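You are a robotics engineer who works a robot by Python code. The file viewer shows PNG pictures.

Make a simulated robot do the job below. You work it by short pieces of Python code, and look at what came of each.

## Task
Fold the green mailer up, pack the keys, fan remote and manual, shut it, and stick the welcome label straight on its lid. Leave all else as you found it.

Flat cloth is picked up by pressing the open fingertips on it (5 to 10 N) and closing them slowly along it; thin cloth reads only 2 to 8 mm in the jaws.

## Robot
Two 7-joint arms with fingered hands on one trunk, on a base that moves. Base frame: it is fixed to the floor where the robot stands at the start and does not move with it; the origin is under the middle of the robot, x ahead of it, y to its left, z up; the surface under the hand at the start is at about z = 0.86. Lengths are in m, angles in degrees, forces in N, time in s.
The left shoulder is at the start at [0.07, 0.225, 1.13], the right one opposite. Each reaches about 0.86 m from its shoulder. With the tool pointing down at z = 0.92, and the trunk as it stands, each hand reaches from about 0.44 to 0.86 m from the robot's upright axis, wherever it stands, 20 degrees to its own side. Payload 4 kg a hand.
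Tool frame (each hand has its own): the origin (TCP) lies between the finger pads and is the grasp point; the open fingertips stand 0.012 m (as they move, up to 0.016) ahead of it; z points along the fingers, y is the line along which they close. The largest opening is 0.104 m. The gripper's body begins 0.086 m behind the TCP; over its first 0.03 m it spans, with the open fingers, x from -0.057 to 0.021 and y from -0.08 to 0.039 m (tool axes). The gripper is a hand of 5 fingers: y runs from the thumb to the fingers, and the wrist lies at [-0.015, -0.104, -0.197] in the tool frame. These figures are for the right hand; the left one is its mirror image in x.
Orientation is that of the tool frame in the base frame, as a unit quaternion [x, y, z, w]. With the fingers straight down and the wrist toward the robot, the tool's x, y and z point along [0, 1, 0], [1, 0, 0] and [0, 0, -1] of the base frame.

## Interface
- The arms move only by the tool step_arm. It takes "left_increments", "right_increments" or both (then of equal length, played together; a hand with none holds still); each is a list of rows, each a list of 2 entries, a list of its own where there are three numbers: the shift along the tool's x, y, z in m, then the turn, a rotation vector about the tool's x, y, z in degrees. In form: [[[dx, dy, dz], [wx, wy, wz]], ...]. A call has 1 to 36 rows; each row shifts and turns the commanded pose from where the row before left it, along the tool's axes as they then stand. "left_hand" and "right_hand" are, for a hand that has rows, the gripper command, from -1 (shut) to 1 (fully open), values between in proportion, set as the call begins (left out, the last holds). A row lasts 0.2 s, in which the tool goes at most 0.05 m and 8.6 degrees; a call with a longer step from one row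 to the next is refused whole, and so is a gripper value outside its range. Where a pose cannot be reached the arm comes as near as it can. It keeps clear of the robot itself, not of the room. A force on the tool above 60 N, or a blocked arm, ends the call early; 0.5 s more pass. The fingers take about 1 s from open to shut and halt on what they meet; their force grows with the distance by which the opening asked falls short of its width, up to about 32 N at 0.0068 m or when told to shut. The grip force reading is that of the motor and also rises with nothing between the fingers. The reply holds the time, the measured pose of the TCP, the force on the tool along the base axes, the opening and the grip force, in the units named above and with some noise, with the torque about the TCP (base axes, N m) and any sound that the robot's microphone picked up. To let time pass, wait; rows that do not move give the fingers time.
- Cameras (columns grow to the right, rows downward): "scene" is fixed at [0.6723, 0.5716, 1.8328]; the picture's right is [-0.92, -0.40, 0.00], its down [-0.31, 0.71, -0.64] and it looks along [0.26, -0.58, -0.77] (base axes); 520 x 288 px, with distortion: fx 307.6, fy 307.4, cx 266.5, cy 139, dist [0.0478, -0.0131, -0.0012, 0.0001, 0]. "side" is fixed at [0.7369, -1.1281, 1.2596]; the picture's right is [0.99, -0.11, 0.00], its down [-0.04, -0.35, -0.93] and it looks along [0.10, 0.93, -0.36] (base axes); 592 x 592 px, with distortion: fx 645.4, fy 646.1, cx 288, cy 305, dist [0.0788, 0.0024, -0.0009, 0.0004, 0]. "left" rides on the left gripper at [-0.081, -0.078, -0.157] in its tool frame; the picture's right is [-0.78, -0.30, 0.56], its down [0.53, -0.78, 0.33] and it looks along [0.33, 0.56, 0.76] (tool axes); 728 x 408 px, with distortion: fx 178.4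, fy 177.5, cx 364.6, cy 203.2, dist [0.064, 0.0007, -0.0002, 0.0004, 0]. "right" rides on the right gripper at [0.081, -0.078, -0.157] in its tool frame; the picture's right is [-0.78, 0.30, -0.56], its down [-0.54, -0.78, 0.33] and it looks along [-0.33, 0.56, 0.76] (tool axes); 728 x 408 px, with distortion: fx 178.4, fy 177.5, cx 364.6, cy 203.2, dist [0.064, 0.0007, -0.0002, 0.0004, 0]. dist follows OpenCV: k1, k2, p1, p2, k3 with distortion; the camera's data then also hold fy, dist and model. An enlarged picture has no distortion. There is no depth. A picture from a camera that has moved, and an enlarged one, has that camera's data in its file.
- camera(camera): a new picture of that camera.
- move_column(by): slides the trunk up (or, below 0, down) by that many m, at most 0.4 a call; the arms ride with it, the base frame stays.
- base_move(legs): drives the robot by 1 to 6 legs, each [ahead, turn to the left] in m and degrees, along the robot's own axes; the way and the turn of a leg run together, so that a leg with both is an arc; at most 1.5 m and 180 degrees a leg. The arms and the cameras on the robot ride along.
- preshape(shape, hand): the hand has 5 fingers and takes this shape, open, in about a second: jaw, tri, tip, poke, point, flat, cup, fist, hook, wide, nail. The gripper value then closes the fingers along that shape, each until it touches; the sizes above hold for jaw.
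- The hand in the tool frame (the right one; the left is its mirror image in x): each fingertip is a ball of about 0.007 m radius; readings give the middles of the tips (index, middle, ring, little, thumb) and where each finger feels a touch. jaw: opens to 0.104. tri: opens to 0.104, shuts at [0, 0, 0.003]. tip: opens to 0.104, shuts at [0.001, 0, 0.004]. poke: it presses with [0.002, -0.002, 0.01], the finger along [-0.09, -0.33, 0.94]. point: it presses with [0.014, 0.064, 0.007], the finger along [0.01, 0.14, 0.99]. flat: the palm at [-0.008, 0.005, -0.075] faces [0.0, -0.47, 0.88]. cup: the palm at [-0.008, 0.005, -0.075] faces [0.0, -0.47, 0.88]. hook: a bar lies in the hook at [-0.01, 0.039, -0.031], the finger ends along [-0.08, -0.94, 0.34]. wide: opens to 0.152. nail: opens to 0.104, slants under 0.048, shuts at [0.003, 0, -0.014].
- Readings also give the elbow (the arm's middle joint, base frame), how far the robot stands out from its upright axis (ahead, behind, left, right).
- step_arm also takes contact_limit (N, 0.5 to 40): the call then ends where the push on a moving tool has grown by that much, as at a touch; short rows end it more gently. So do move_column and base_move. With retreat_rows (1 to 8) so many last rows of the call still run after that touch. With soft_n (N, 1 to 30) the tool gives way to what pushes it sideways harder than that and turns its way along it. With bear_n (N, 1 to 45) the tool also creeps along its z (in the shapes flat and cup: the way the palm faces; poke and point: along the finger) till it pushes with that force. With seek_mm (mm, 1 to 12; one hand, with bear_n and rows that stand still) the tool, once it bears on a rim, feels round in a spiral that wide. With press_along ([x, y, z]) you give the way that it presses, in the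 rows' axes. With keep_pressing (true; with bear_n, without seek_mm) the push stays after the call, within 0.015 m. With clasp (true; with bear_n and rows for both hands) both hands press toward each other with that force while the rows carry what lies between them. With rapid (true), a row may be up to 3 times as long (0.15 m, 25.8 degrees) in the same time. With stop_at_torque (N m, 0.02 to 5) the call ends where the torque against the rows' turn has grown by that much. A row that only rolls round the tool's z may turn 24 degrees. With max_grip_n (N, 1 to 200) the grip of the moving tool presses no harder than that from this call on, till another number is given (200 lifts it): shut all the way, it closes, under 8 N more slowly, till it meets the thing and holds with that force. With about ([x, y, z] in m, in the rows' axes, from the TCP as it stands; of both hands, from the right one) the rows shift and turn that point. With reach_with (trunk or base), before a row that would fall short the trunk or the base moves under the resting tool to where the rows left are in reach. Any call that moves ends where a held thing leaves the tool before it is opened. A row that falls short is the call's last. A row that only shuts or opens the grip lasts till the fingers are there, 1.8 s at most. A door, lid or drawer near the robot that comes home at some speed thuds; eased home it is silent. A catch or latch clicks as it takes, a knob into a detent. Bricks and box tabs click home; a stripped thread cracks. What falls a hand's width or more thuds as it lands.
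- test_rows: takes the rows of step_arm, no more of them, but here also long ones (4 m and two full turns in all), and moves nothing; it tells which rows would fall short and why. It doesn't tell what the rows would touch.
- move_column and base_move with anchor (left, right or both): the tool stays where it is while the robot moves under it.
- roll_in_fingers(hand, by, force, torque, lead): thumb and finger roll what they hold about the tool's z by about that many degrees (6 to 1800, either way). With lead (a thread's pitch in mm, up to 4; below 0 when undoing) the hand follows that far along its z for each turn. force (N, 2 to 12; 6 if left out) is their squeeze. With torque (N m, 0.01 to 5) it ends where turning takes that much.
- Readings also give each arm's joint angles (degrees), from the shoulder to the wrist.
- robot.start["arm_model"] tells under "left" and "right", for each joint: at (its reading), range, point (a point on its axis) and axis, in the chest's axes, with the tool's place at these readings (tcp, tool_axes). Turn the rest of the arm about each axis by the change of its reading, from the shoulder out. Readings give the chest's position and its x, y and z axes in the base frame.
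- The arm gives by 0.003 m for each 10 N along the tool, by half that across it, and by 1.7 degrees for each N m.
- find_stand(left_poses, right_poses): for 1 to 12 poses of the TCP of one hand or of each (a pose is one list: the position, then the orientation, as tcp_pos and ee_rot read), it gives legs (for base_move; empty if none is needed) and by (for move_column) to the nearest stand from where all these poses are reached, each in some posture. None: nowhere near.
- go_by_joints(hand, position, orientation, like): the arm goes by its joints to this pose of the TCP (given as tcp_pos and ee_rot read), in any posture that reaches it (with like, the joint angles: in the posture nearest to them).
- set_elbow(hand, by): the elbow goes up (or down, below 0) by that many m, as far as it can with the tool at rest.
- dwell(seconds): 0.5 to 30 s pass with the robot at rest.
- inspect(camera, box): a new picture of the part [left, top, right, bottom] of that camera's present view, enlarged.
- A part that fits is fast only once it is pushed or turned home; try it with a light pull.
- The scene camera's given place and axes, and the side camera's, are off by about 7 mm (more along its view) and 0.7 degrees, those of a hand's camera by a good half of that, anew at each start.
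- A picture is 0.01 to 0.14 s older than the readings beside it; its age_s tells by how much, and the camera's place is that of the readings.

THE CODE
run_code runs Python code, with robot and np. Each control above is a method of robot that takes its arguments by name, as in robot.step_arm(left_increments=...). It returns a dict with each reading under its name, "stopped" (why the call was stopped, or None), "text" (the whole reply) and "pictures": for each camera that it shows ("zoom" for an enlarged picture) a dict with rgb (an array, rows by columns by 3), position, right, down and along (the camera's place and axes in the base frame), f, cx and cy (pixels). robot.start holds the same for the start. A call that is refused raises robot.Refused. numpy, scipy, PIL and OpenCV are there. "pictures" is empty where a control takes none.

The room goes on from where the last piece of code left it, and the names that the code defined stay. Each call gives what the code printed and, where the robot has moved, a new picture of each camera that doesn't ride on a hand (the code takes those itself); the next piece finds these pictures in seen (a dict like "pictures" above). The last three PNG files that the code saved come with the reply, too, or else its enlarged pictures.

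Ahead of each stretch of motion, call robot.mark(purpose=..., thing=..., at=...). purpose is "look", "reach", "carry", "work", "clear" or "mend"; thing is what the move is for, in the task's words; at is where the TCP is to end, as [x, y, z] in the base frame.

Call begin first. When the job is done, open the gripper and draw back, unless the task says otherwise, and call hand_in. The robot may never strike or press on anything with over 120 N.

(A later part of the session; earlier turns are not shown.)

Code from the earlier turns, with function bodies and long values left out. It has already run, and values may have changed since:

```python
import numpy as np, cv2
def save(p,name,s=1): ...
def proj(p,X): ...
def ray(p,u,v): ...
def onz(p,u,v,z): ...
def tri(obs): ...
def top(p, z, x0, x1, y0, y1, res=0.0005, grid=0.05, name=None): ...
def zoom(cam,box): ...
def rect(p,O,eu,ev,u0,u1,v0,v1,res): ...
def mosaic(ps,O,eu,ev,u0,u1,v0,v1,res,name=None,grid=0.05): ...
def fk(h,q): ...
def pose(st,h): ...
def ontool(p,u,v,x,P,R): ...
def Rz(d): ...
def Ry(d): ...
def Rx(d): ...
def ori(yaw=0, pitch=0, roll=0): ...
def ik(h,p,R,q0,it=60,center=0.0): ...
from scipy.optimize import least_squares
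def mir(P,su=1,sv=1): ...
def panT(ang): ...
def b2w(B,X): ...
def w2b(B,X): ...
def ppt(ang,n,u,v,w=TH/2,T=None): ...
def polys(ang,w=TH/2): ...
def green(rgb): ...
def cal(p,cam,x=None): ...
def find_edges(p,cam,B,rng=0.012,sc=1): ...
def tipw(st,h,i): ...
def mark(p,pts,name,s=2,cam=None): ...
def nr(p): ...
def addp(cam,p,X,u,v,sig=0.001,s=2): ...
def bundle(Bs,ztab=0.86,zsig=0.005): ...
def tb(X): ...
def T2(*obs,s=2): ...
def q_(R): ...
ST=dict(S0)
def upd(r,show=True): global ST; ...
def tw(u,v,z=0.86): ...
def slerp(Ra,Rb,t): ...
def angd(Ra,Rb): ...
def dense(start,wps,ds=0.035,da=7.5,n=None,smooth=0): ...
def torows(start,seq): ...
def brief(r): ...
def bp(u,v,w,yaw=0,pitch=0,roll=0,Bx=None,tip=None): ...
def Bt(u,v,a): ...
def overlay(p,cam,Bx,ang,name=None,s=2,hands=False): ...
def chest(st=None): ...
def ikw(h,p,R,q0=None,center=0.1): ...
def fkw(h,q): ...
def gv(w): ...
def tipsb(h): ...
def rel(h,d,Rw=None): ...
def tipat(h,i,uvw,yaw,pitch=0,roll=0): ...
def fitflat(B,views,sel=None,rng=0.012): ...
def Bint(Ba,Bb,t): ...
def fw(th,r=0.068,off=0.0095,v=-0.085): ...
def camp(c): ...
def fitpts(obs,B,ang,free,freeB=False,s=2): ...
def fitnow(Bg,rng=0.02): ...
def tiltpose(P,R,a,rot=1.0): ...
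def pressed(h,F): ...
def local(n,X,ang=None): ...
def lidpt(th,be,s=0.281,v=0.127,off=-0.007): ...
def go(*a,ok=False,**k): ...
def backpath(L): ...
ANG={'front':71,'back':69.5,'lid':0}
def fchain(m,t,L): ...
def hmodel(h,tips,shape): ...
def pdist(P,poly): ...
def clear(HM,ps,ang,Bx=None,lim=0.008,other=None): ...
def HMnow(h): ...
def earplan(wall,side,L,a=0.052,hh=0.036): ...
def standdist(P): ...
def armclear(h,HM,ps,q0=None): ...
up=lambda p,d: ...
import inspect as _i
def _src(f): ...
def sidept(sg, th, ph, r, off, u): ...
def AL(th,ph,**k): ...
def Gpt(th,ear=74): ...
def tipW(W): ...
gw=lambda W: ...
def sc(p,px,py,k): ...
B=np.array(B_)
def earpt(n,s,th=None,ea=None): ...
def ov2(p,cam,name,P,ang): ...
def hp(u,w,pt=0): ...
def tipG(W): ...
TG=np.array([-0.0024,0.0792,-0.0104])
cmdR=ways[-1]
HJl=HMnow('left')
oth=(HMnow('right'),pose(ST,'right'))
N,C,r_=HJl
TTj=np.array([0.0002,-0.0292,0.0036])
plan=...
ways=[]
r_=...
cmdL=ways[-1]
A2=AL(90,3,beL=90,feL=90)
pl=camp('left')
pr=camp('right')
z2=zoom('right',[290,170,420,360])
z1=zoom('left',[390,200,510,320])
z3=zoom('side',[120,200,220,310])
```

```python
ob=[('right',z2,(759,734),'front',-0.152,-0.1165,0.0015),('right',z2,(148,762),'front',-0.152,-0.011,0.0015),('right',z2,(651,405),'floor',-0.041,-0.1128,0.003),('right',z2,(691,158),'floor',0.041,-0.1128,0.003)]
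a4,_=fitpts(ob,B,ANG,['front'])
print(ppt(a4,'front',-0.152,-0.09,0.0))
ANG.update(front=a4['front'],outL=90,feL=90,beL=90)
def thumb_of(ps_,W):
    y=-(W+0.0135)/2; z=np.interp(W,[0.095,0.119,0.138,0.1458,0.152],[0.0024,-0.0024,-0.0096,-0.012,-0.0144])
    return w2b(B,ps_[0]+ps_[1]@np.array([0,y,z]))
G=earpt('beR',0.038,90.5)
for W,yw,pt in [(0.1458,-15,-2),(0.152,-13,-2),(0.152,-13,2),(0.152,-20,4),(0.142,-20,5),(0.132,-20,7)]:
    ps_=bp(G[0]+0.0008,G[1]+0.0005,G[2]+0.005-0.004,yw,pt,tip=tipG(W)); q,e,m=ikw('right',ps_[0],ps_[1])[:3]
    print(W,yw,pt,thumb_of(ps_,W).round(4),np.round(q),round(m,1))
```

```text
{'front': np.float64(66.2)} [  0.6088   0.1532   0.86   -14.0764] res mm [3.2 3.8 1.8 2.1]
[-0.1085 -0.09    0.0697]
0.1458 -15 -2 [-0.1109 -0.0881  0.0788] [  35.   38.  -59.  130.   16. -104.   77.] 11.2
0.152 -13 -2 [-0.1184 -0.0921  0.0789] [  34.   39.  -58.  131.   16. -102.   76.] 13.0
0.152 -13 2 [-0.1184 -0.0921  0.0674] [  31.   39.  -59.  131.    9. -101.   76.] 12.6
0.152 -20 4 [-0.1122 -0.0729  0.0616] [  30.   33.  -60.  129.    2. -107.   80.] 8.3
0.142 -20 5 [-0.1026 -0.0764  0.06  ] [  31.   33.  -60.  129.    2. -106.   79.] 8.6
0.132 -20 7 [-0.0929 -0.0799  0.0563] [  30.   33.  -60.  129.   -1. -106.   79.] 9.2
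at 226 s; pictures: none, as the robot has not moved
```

```python
ways=[]
for th,dz in [(84,-0.004),(88,-0.005),(90.5,-0.0075)]:
    G=earpt('beR',0.038,th); ways.append(bp(G[0]+0.0008,G[1]+0.0005,G[2]+0.005+dz,np.interp(th,[79,90],[-15,-13.5]),-2.7,tip=TG))
robot.mark(purpose='work',thing='front and back walls of the green mailer',at=[float(x) for x in ways[-1][0]])
r=go(right=ways,ds=0.005,da=2,start={'right':cmdR}); cmdR=ways[-1]
GH=np.array([G[0]+0.0008,G[1]+0.0005,G[2]-0.0025])
def TGW(W): return TG+tipG(W)-tipG(0.1455)
t=bp(*GH,-13.5,-0.5,tip=TGW(0.151))
r=go(right=[t],ds=0.01,still=2,start={'right':cmdR},right_hand=gw(0.151)); cmdR=t
print(ST['right_fingertips'],ST['right_moment']); print(tipsb('right'))
z2=zoom('right',[290,170,420,360]); save(z2,'z2.png',2)
```

```text
t=227.9 stopped=None
   left_touch: [-, -, -, -, [0.0, -0.0227, 0.0062]]
   right_touch: [[0.0039, 0.0859, -0.0074], -, -, -, -]
   right joints allow a turn about the tool's z of: [20.0, -260.0]
   left jaw box [-0.0129  0.095   0.1559] F [-0.4  0.1 -0.1] w 0.0418 g 0.0 q [ 64  50 -72 111 105 -50 -40]
   right wide box [-0.035  -0.1109  0.0665] F [-1.3 -1.6  9.4] w 0.1454 g 0.0 q [  31   36  -54  130   14 -104   72]
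t=229.0 stopped=None
   left_mean force: [0.07, 0.57, 0.03]
   left_touch: [-, -, -, -, [0.0004, -0.022, 0.0051]]
   right_mean force: [-3.59, -0.5, 8.82]
   right_touch: [[0.0036, 0.0884, -0.011], [-0.0069, 0.0799, -0.009], -, -, -]
   right joints allow a turn about the tool's z of: [20.0, -260.0]
   left jaw box [-0.0126  0.095   0.1564] F [-0.3  0.5  0.1] w 0.0431 g 0.0 q [ 64  50 -72 111 105 -50 -40]
   right wide box [-0.0382 -0.1092  0.06  ] F [-3.2 -1.4  8.7] w 0.1516 g 0.1 q [  29   37  -55  131   10 -102   73]
[[0.0057, 0.0826, -0.0147], [-0.0111, 0.0836, -0.0125], [-0.0272, 0.0836, -0.0155], [-0.0458, 0.0765, -0.0376], [0.0, -0.083, -0.0155]] [-0.36, -0.73, -0.16]
[[ 0.0433 -0.123   0.0755]
 [ 0.0404 -0.1396  0.0732]
 [ 0.0366 -0.1552  0.0762]
 [ 0.0252 -0.1717  0.0981]
 [-0.119  -0.0899  0.0747]]
at 229 s; pictures: scene, side, z2.png
```

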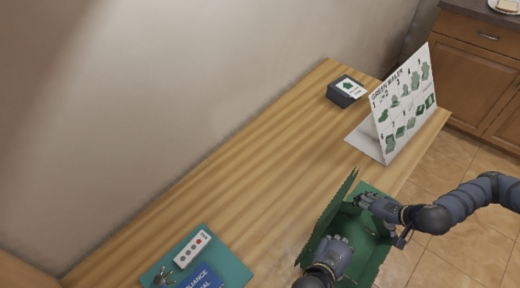

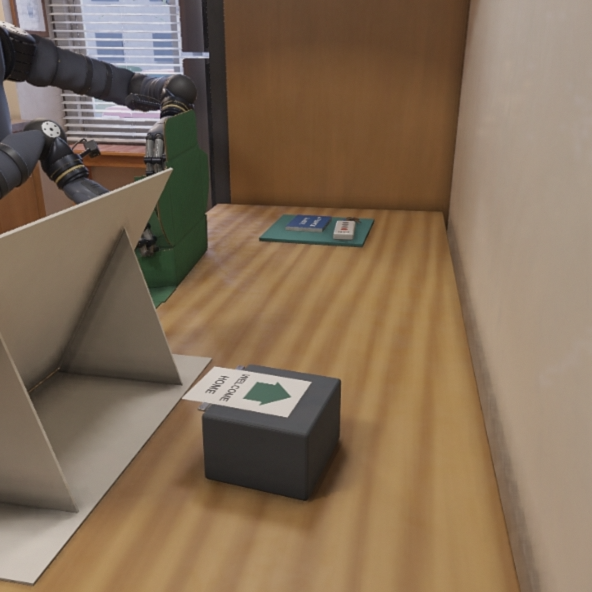

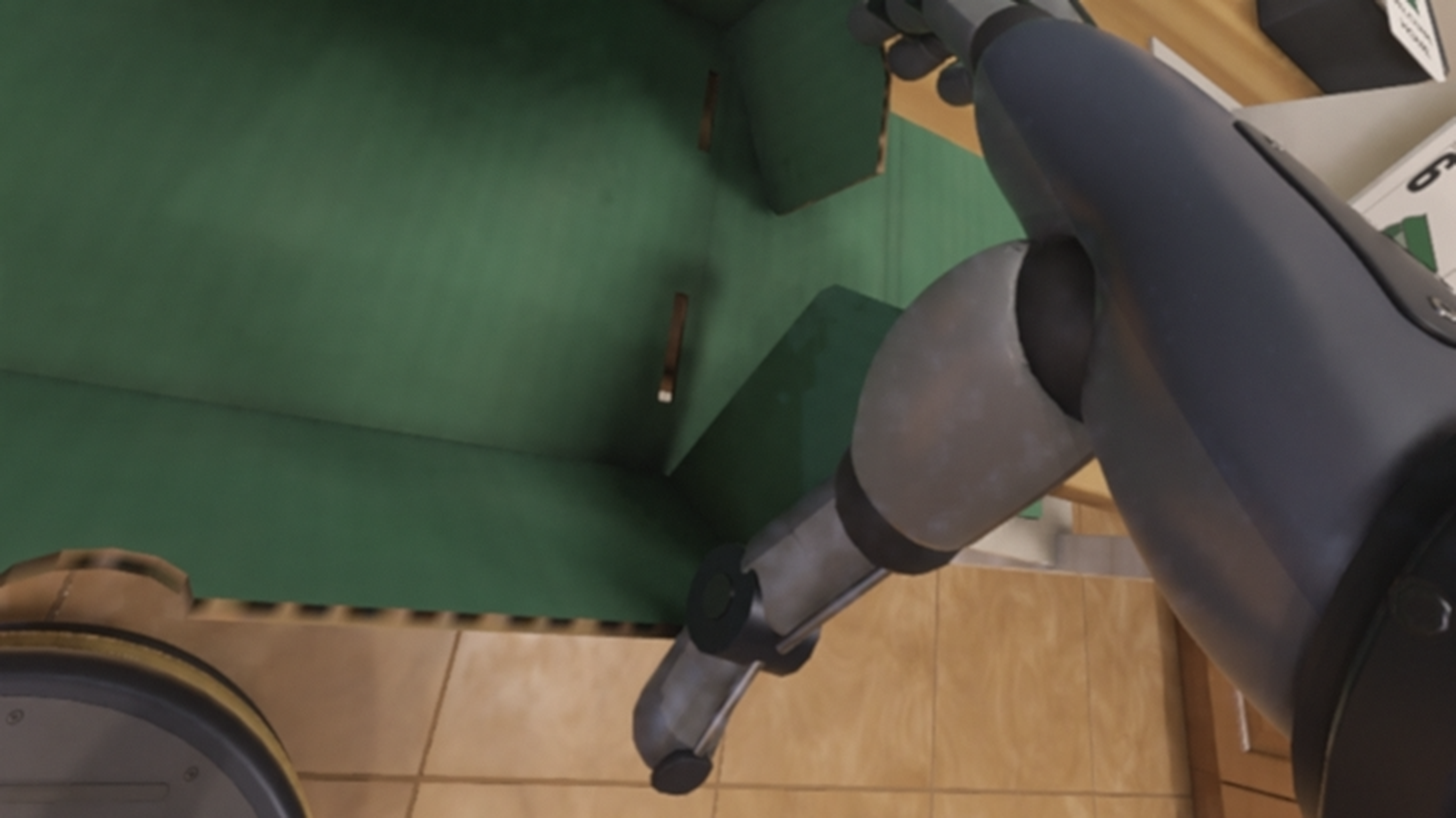

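```python
GH=GH+np.array([-0.0015,0,0])
ways=[bp(*GH,-14.5,1.5,tip=TGW(0.151)),bp(*GH,-21,4,tip=TGW(0.151))]
r=go(right=ways,ds=0.004,da=1.2,still=2,start={'right':cmdR}); cmdR=ways[-1]
print(ST['right_fingertips'],ST['right_moment']); print(tipsb('right'))
A2=dict(ANG); A2.update(back=90,front=76)
pr=camp('right'); overlay(pr,'right',B,A2,'or.png')
pl=camp('left'); overlay(pl,'left',B,A2,'ol.png')
```

```text
t=231.5 stopped=None
   left_mean force: [0.42, 0.37, 0.2]
   left_touch: [-, -, -, -, [-0.0007, -0.0218, 0.0063]]
   right_mean force: [-2.35, -1.39, 12.4]
   right_touch: [[0.003, 0.0878, -0.0109], -, -, -, [0.0, -0.0687, -0.0191]]
   right joints allow a turn about the tool's z of: [10.0, -280.0]
   left jaw box [-0.0124  0.0949  0.1564] F [-0.4  0.6 -1.5] w 0.0423 g 0.0 q [ 64  50 -72 111 105 -50 -40]
   right wide box [-0.0356 -0.1003  0.0561] F [-2.6 -1.2 12.1] w 0.1517 g 0.1 q [  29   32  -58  129    2 -107   78]
[[0.0068, 0.0812, -0.0147], [-0.0111, 0.0836, -0.0125], [-0.0272, 0.0836, -0.0155], [-0.0458, 0.0765, -0.0376], [0.0008, -0.0841, -0.0162]] [0.03, -0.02, 0.32]
[[ 0.0418 -0.1218  0.0761]
 [ 0.038  -0.1394  0.0739]
 [ 0.0323 -0.1545  0.0768]
 [ 0.0178 -0.1691  0.0983]
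 [-0.1151 -0.0703  0.0668]]
at 232 s; pictures: scene, side, or.png, ol.png
```

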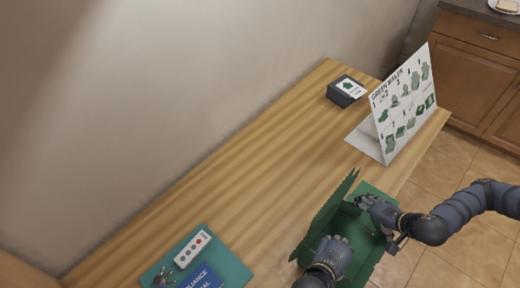

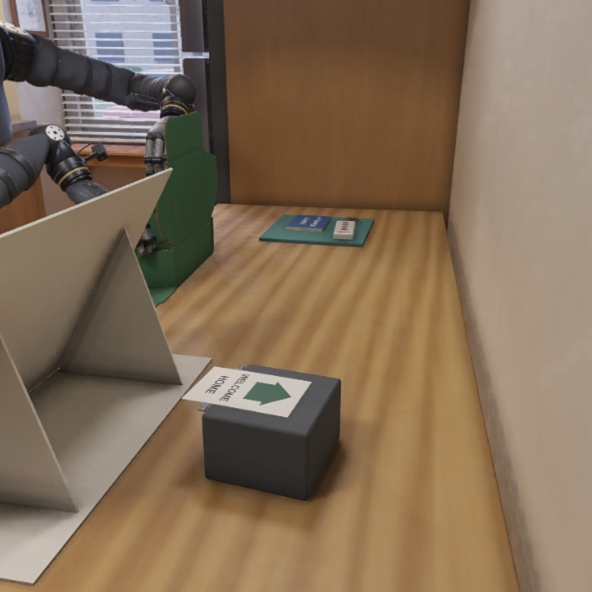

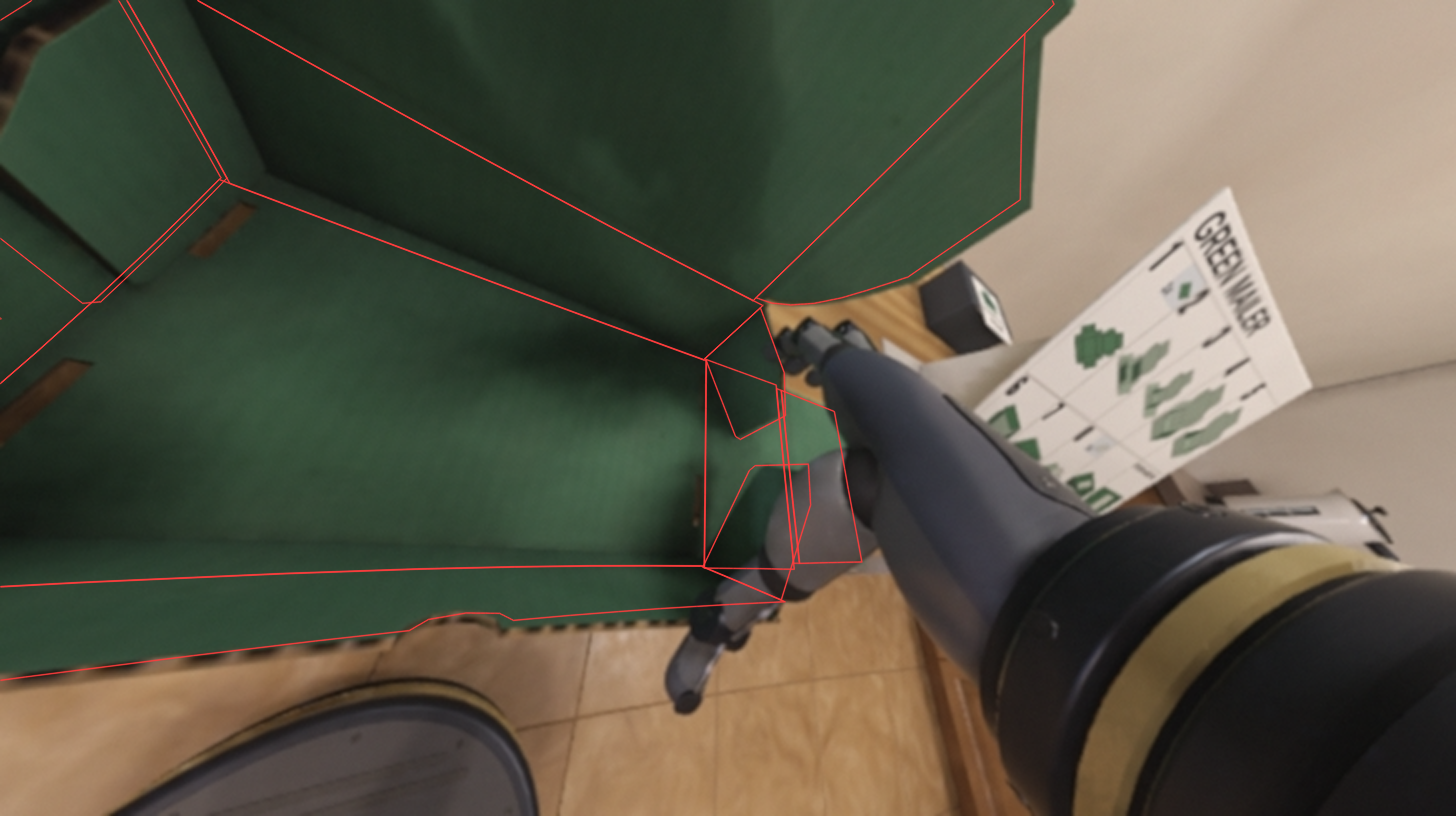

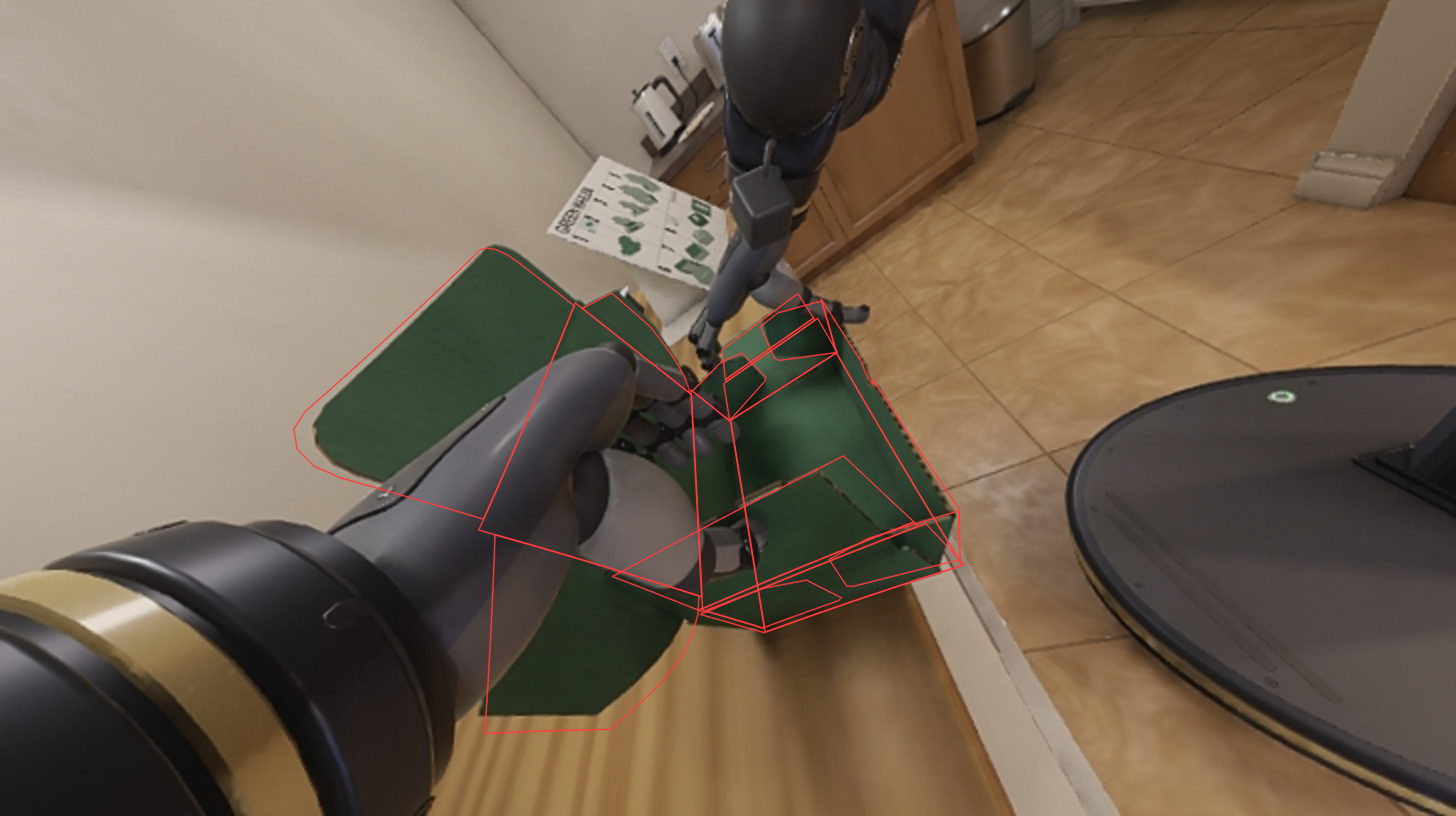

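```python
ob=[('right',pr,(223,229),'floor',0.041,0.1128,0.003),('right',pr,(266,173),'floor',0.0753,0.115,0.003),('right',pr,(779,613),'front',-0.152,-0.1165,0.0015),('right',pr,(500,629),'front',-0.152,-0.011,0.0015),
('right',pr,(1031,207),'duR',0.2725,-0.1743,0.0015),('right',pr,(699,501),'floor',-0.041,-0.1128,0.003),
('left',pl,(955,512),'front',-0.152,0.1165,0.0015),('left',pl,(940,567),'outL',-0.078,0.119,0.0015),('left',pl,(750,631),'outL',0.078,0.119,0.0015),('left',pl,(598,714),'duL',0.2725,0.1743,0.0015)]
A2.update(front=70)
a4,B4=fitpts(ob,B,A2,['front','back'],freeB=True)
t=bp(*(GH+np.array([-0.001,0,-0.0005])),-21,2.3,tip=TGW(0.141))
r=go(right=[t],ds=0.02,still=2,start={'right':cmdR},right_hand=gw(0.141),ok=True); cmdR=t
print(ST['right_fingertips'],ST['right_moment']); print(tipsb('right'))
pr=camp('right'); overlay(pr,'right',B4,a4,'or.png')
```

```text
{'front': np.float64(65.5), 'back': np.float64(101.6)} [  0.62     0.1502   0.86   -13.6182] res mm [ 3.4  5.3  4.   3.2 15.4  9.4  4.8  3.6  4.9 16.3]
t=232.6 stopped=None
   left_mean force: [0.3, 0.23, 0.17]
   left_touch: [-, -, -, -, [-0.001, -0.0233, 0.0071]]
   right_mean force: [-2.06, 0.68, 7.11]
   right_touch: [[0.0031, 0.0852, -0.0077], [-0.0072, 0.0772, -0.007], -, -, [-0.0003, -0.0624, -0.0163]]
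   right joints allow a turn about the tool's z of: [10.0, -270.0]
   left jaw box [-0.0133  0.0952  0.1568] F [-0.8  0.6  0.6] w 0.0401 g 0.2 q [ 64  50 -72 111 105 -51 -40]
   right wide box [-0.0322 -0.0998  0.0604] F [-2.2  0.5  8.2] w 0.1463 g 5.0 q [  29   32  -57  129    4 -108   77]
[[0.0056, 0.079, -0.012], [-0.0112, 0.0799, -0.0105], [-0.0277, 0.0762, -0.0098], [-0.045, 0.0713, -0.0295], [0.0008, -0.0782, -0.0113]] [-0.17, -0.29, -0.01]
[[ 0.0431 -0.1223  0.0759]
 [ 0.0381 -0.1384  0.0744]
 [ 0.0288 -0.1525  0.0735]
 [ 0.0173 -0.1667  0.0929]
 [-0.1054 -0.0712  0.0683]]
at 233 s; pictures: scene, side, or.png
```

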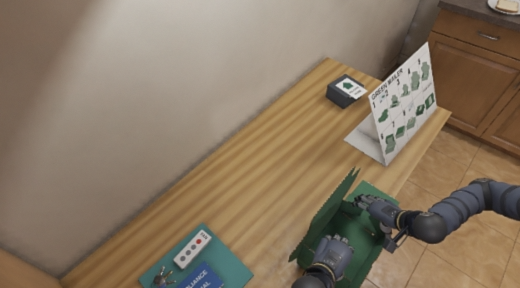

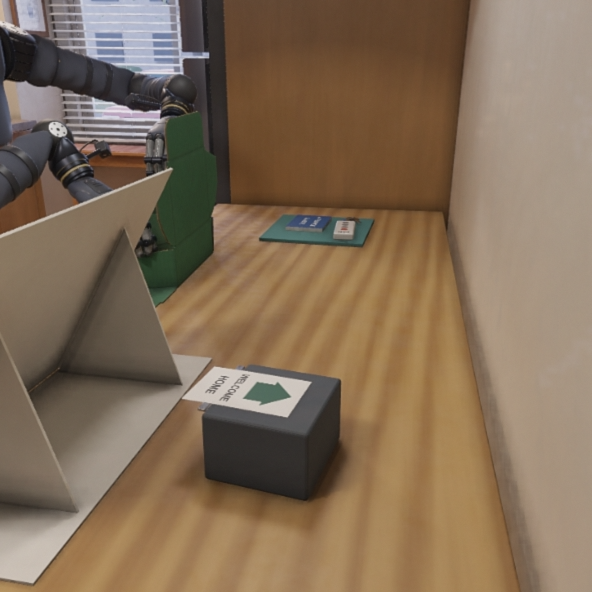

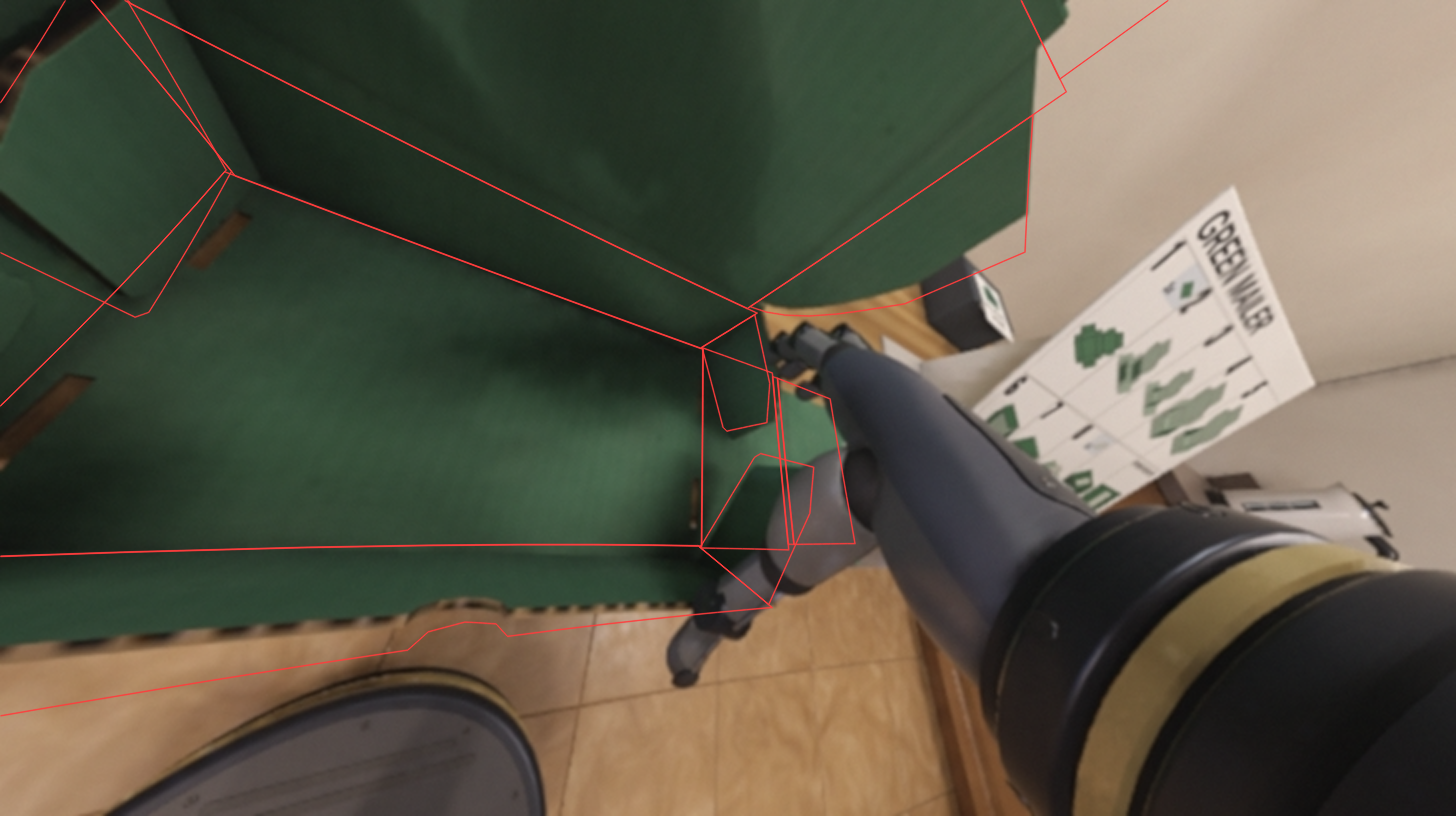

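```python
import types
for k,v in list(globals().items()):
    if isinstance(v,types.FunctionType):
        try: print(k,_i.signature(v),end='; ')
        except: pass
print()
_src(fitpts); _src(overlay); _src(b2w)
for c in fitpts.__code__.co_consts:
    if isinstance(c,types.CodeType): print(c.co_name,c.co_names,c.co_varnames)
```

```text
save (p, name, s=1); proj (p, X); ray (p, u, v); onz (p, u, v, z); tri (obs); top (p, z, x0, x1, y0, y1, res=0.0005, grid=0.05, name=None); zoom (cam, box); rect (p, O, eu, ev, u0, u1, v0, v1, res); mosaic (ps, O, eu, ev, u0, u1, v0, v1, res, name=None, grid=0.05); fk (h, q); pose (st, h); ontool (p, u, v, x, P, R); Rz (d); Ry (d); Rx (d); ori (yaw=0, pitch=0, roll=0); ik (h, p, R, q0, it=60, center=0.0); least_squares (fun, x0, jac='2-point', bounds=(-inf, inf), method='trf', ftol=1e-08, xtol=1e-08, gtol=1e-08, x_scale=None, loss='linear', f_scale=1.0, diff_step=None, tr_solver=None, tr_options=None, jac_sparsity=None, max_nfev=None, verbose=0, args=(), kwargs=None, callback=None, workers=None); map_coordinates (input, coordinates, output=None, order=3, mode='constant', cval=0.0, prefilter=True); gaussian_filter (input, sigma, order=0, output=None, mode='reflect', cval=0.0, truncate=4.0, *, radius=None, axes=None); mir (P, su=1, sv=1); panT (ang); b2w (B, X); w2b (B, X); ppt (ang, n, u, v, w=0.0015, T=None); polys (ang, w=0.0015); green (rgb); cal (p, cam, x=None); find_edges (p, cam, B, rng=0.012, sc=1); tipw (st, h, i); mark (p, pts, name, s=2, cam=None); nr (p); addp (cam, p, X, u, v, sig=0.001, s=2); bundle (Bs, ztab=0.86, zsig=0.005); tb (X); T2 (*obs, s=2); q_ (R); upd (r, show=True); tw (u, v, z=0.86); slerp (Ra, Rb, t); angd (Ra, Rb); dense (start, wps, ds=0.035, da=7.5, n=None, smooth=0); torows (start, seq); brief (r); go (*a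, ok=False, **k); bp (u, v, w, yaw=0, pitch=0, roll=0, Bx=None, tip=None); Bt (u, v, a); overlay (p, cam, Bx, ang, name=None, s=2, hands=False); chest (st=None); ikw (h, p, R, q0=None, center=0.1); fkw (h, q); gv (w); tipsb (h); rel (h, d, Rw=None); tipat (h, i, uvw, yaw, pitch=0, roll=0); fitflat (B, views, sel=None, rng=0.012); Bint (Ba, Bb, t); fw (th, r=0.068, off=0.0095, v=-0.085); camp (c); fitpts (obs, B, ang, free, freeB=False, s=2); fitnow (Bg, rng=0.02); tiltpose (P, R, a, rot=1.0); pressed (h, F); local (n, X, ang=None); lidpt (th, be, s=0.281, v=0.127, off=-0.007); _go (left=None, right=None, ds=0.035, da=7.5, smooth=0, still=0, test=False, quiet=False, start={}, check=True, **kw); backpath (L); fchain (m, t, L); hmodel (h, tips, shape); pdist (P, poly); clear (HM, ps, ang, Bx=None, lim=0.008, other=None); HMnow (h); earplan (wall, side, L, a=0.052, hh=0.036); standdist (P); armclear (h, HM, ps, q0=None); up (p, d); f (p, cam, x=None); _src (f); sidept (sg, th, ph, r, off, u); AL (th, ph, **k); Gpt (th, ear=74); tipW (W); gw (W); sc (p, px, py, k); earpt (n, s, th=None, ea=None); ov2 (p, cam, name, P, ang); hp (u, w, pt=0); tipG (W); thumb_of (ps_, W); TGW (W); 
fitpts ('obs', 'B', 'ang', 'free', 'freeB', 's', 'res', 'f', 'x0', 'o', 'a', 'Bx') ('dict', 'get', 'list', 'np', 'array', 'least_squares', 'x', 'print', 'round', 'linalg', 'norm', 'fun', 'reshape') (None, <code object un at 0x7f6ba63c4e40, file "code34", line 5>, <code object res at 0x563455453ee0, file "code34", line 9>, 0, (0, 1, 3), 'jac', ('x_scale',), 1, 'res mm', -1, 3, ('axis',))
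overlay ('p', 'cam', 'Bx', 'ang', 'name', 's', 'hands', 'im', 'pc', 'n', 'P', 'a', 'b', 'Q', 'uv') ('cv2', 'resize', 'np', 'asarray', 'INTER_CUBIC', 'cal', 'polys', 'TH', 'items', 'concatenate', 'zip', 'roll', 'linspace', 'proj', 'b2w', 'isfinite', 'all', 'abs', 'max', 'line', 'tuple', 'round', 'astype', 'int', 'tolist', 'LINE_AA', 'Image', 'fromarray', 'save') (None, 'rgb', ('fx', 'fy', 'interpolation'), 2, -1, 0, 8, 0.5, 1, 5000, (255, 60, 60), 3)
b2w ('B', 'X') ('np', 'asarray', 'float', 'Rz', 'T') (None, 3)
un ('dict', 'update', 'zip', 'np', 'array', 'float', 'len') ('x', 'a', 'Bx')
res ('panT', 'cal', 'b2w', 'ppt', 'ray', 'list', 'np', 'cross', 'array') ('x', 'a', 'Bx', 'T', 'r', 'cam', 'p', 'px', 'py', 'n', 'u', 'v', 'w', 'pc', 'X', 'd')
at 233 s; pictures: none, as the robot has not moved
```

```python
def RB(B_):
    R=Rz(B_[3])
    if len(B_)>4: R=R@Rx(B_[4])@Ry(B_[5])
    return R
def b2w(B_,X): return np.asarray(X,float)@RB(B_).T+np.asarray(B_[:3],float)
def w2b(B_,X): return (np.asarray(X,float)-np.asarray(B_[:3],float))@RB(B_)
def fit6(obs,B0,ang,free,s=2,wz=0.3,freeB=(0,1,2,3,4,5),quiet=False):
    B0=np.array(list(B0)+[0,0])[:6].astype(float); fb=list(freeB)
    def un(x):
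        a=dict(ang); a.update(zip(free,x[:len(free)])); Bx=B0.copy(); Bx[fb]=x[len(free):]; return a,Bx
    def res(x):
        a,Bx=un(x); T=panT(a); r=[]
        for cam,p,(px,py),n,u,v,w in obs:
            pc=cal(p,cam); X=b2w(Bx,ppt(a,n,u,v,w,T)); d=ray(pc,px/s,py/s)
            d=np.array(d[1] if isinstance(d,tuple) else d); d=d/np.linalg.norm(d)
            r+=list(np.cross(X-np.array(pc['position']),d))
        zc=[b2w(Bx,(uu,vv,0))[2] for uu in (-0.04,0.0768) for vv in (-0.119,0.119)]
        r+=[wz*(min(zc)-0.86)*3,0,0]
        return np.array(r)
    x0=[ang.get(n,0) for n in free]+list(B0[fb])
    o=least_squares(res,x0,x_scale='jac',loss='soft_l1',f_scale=0.002); a,Bx=un(o.x)
    if not quiet: print({n:round(float(a[n]),1) for n in free},Bx.round(4),'res mm',(1000*np.linalg.norm(res(o.x).reshape(-1,3),axis=1)).round(1))
    return a,Bx
pl=camp('left'); save(pl,'l.png',2)
z3=zoom('side',[120,200,220,310]); save(z3,'z3.png',2)
z2=zoom('right',[290,170,420,360]); save(z2,'z2.png',2)
```

```text
at 233 s; pictures: l.png, z3.png, z2.png
```

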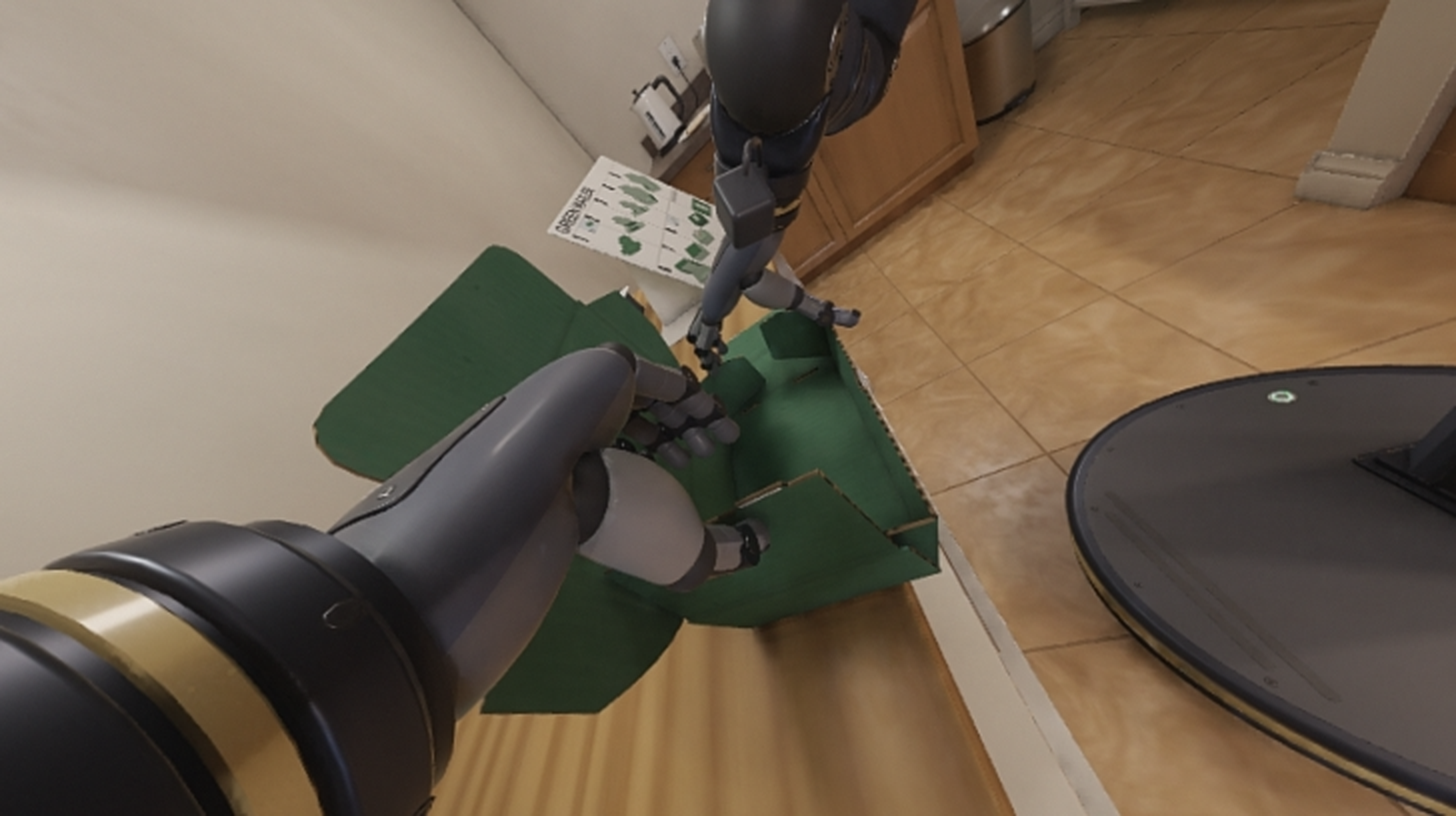

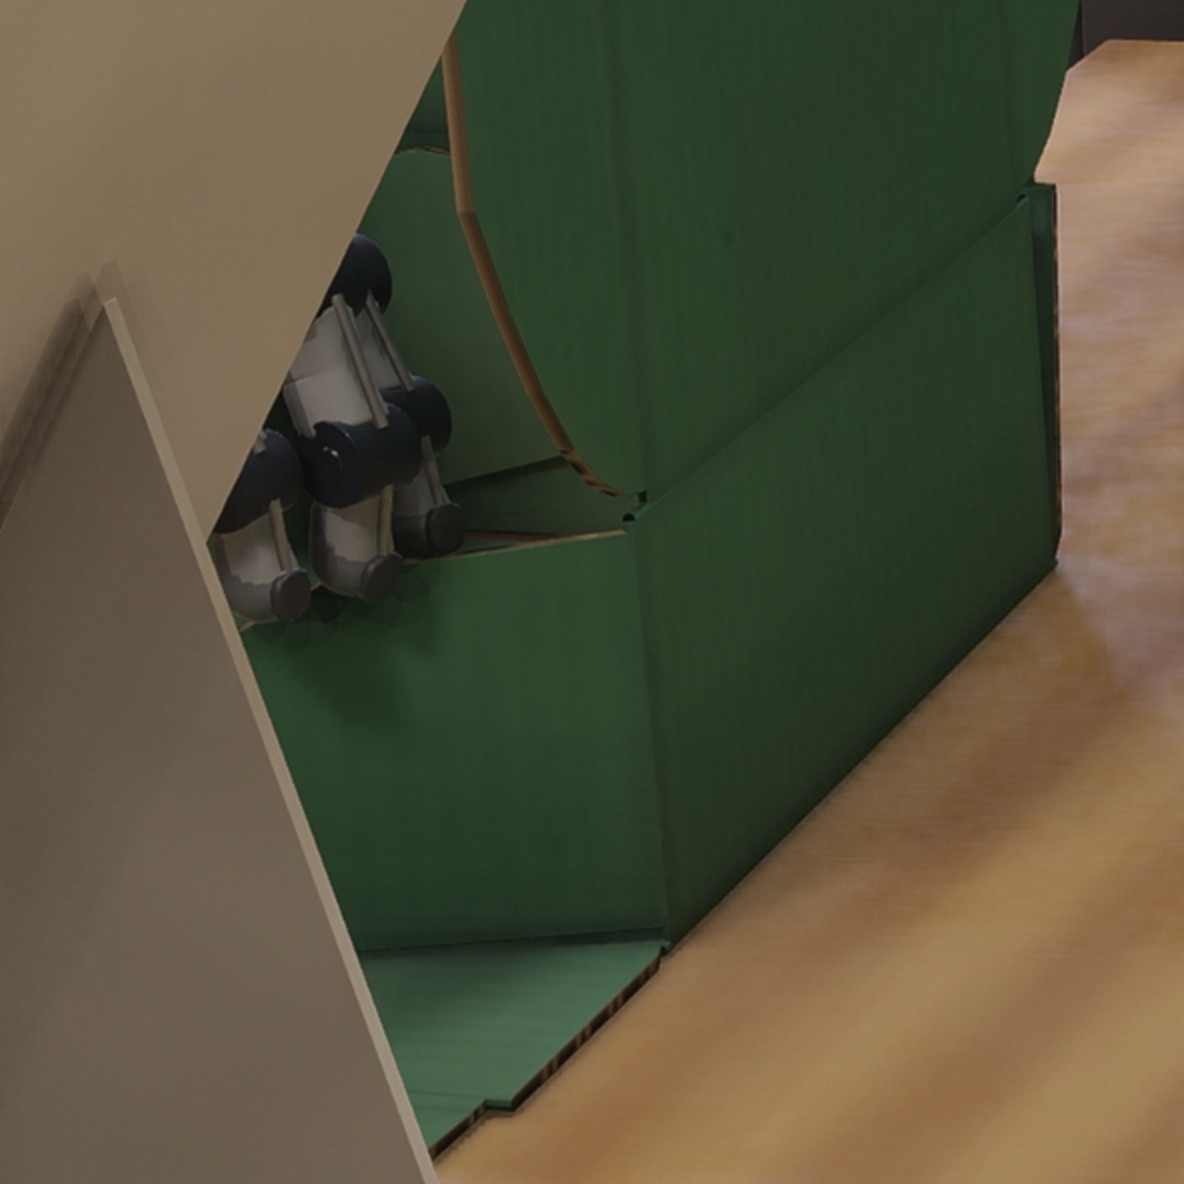

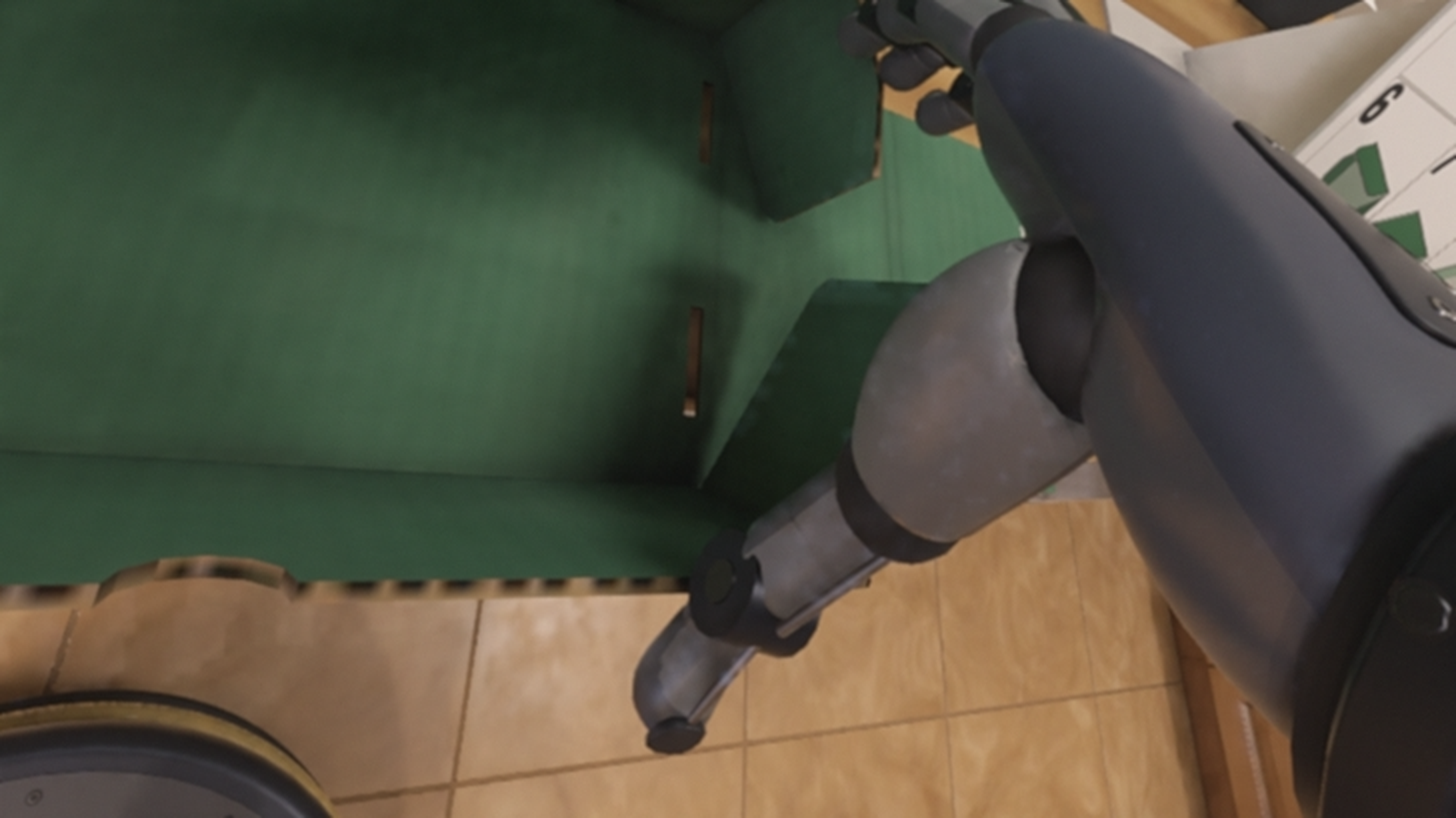

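```python
ob=[('right',pr,(221,240),'floor',0.041,0.1128,0.003),('right',pr,(262,183),'floor',0.0753,0.115,0.003),
('right',z2,(869,584),'front',-0.152,-0.1165,0.0015),('right',z2,(294,592),'front',-0.152,-0.011,0.0015),('right',z2,(693,361),'floor',-0.041,-0.1128,0.003),('right',z2,(706,122),'floor',0.041,-0.1128,0.003),
('right',pr,(1028,212),'duR',0.2725,-0.1743,0.0015),
('left',pl,(937,514),'front',-0.152,0.1165,0.0015),('left',pl,(940,570),'outL',-0.078,0.119,0.0015),('left',pl,(752,628),'outL',0.078,0.119,0.0015),('left',pl,(598,713),'duL',0.2725,0.1743,0.0015),
('left',pl,(819,470),'inL',-0.0712,0.275,0.0015),('left',pl,(686,622),'outL',0.078,0.1955,0.0015),
('side',z3,(498,1104),'outR',0.078,-0.1955,0.0015),('side',z3,(666,947),'floor',0.0768,-0.119,0.0015),('side',z3,(1056,566),'outL',0.078,0.119,0.0),('side',z3,(1055,186),'outL',0.078,0.1955,0.0015),('side',z3,(628,518),'back',0.152,-0.1165,0.0015)]
A2.update(front=75,back=90,outL=90,spL=3)
a4,B4=fit6(ob,B,A2,['front','back','outL','spL'])
overlay(pl,'left',B4,a4,'ol.png'); overlay(pr,'right',B4,a4,'or.png')
```

```text
{'front': 73.3, 'back': 93.3, 'outL': 85.0, 'spL': 13.1} [  0.6158   0.1486   0.8598 -16.0766  -0.5061   0.4418] res mm [ 0.6  1.4  0.9  0.4  1.6  1.   2.8  2.3  2.4  0.7 37.7  0.9  1.   2.2  0.9  0.3  0.6  1.9  1.6]
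at 233 s; pictures: ol.png, or.png
```

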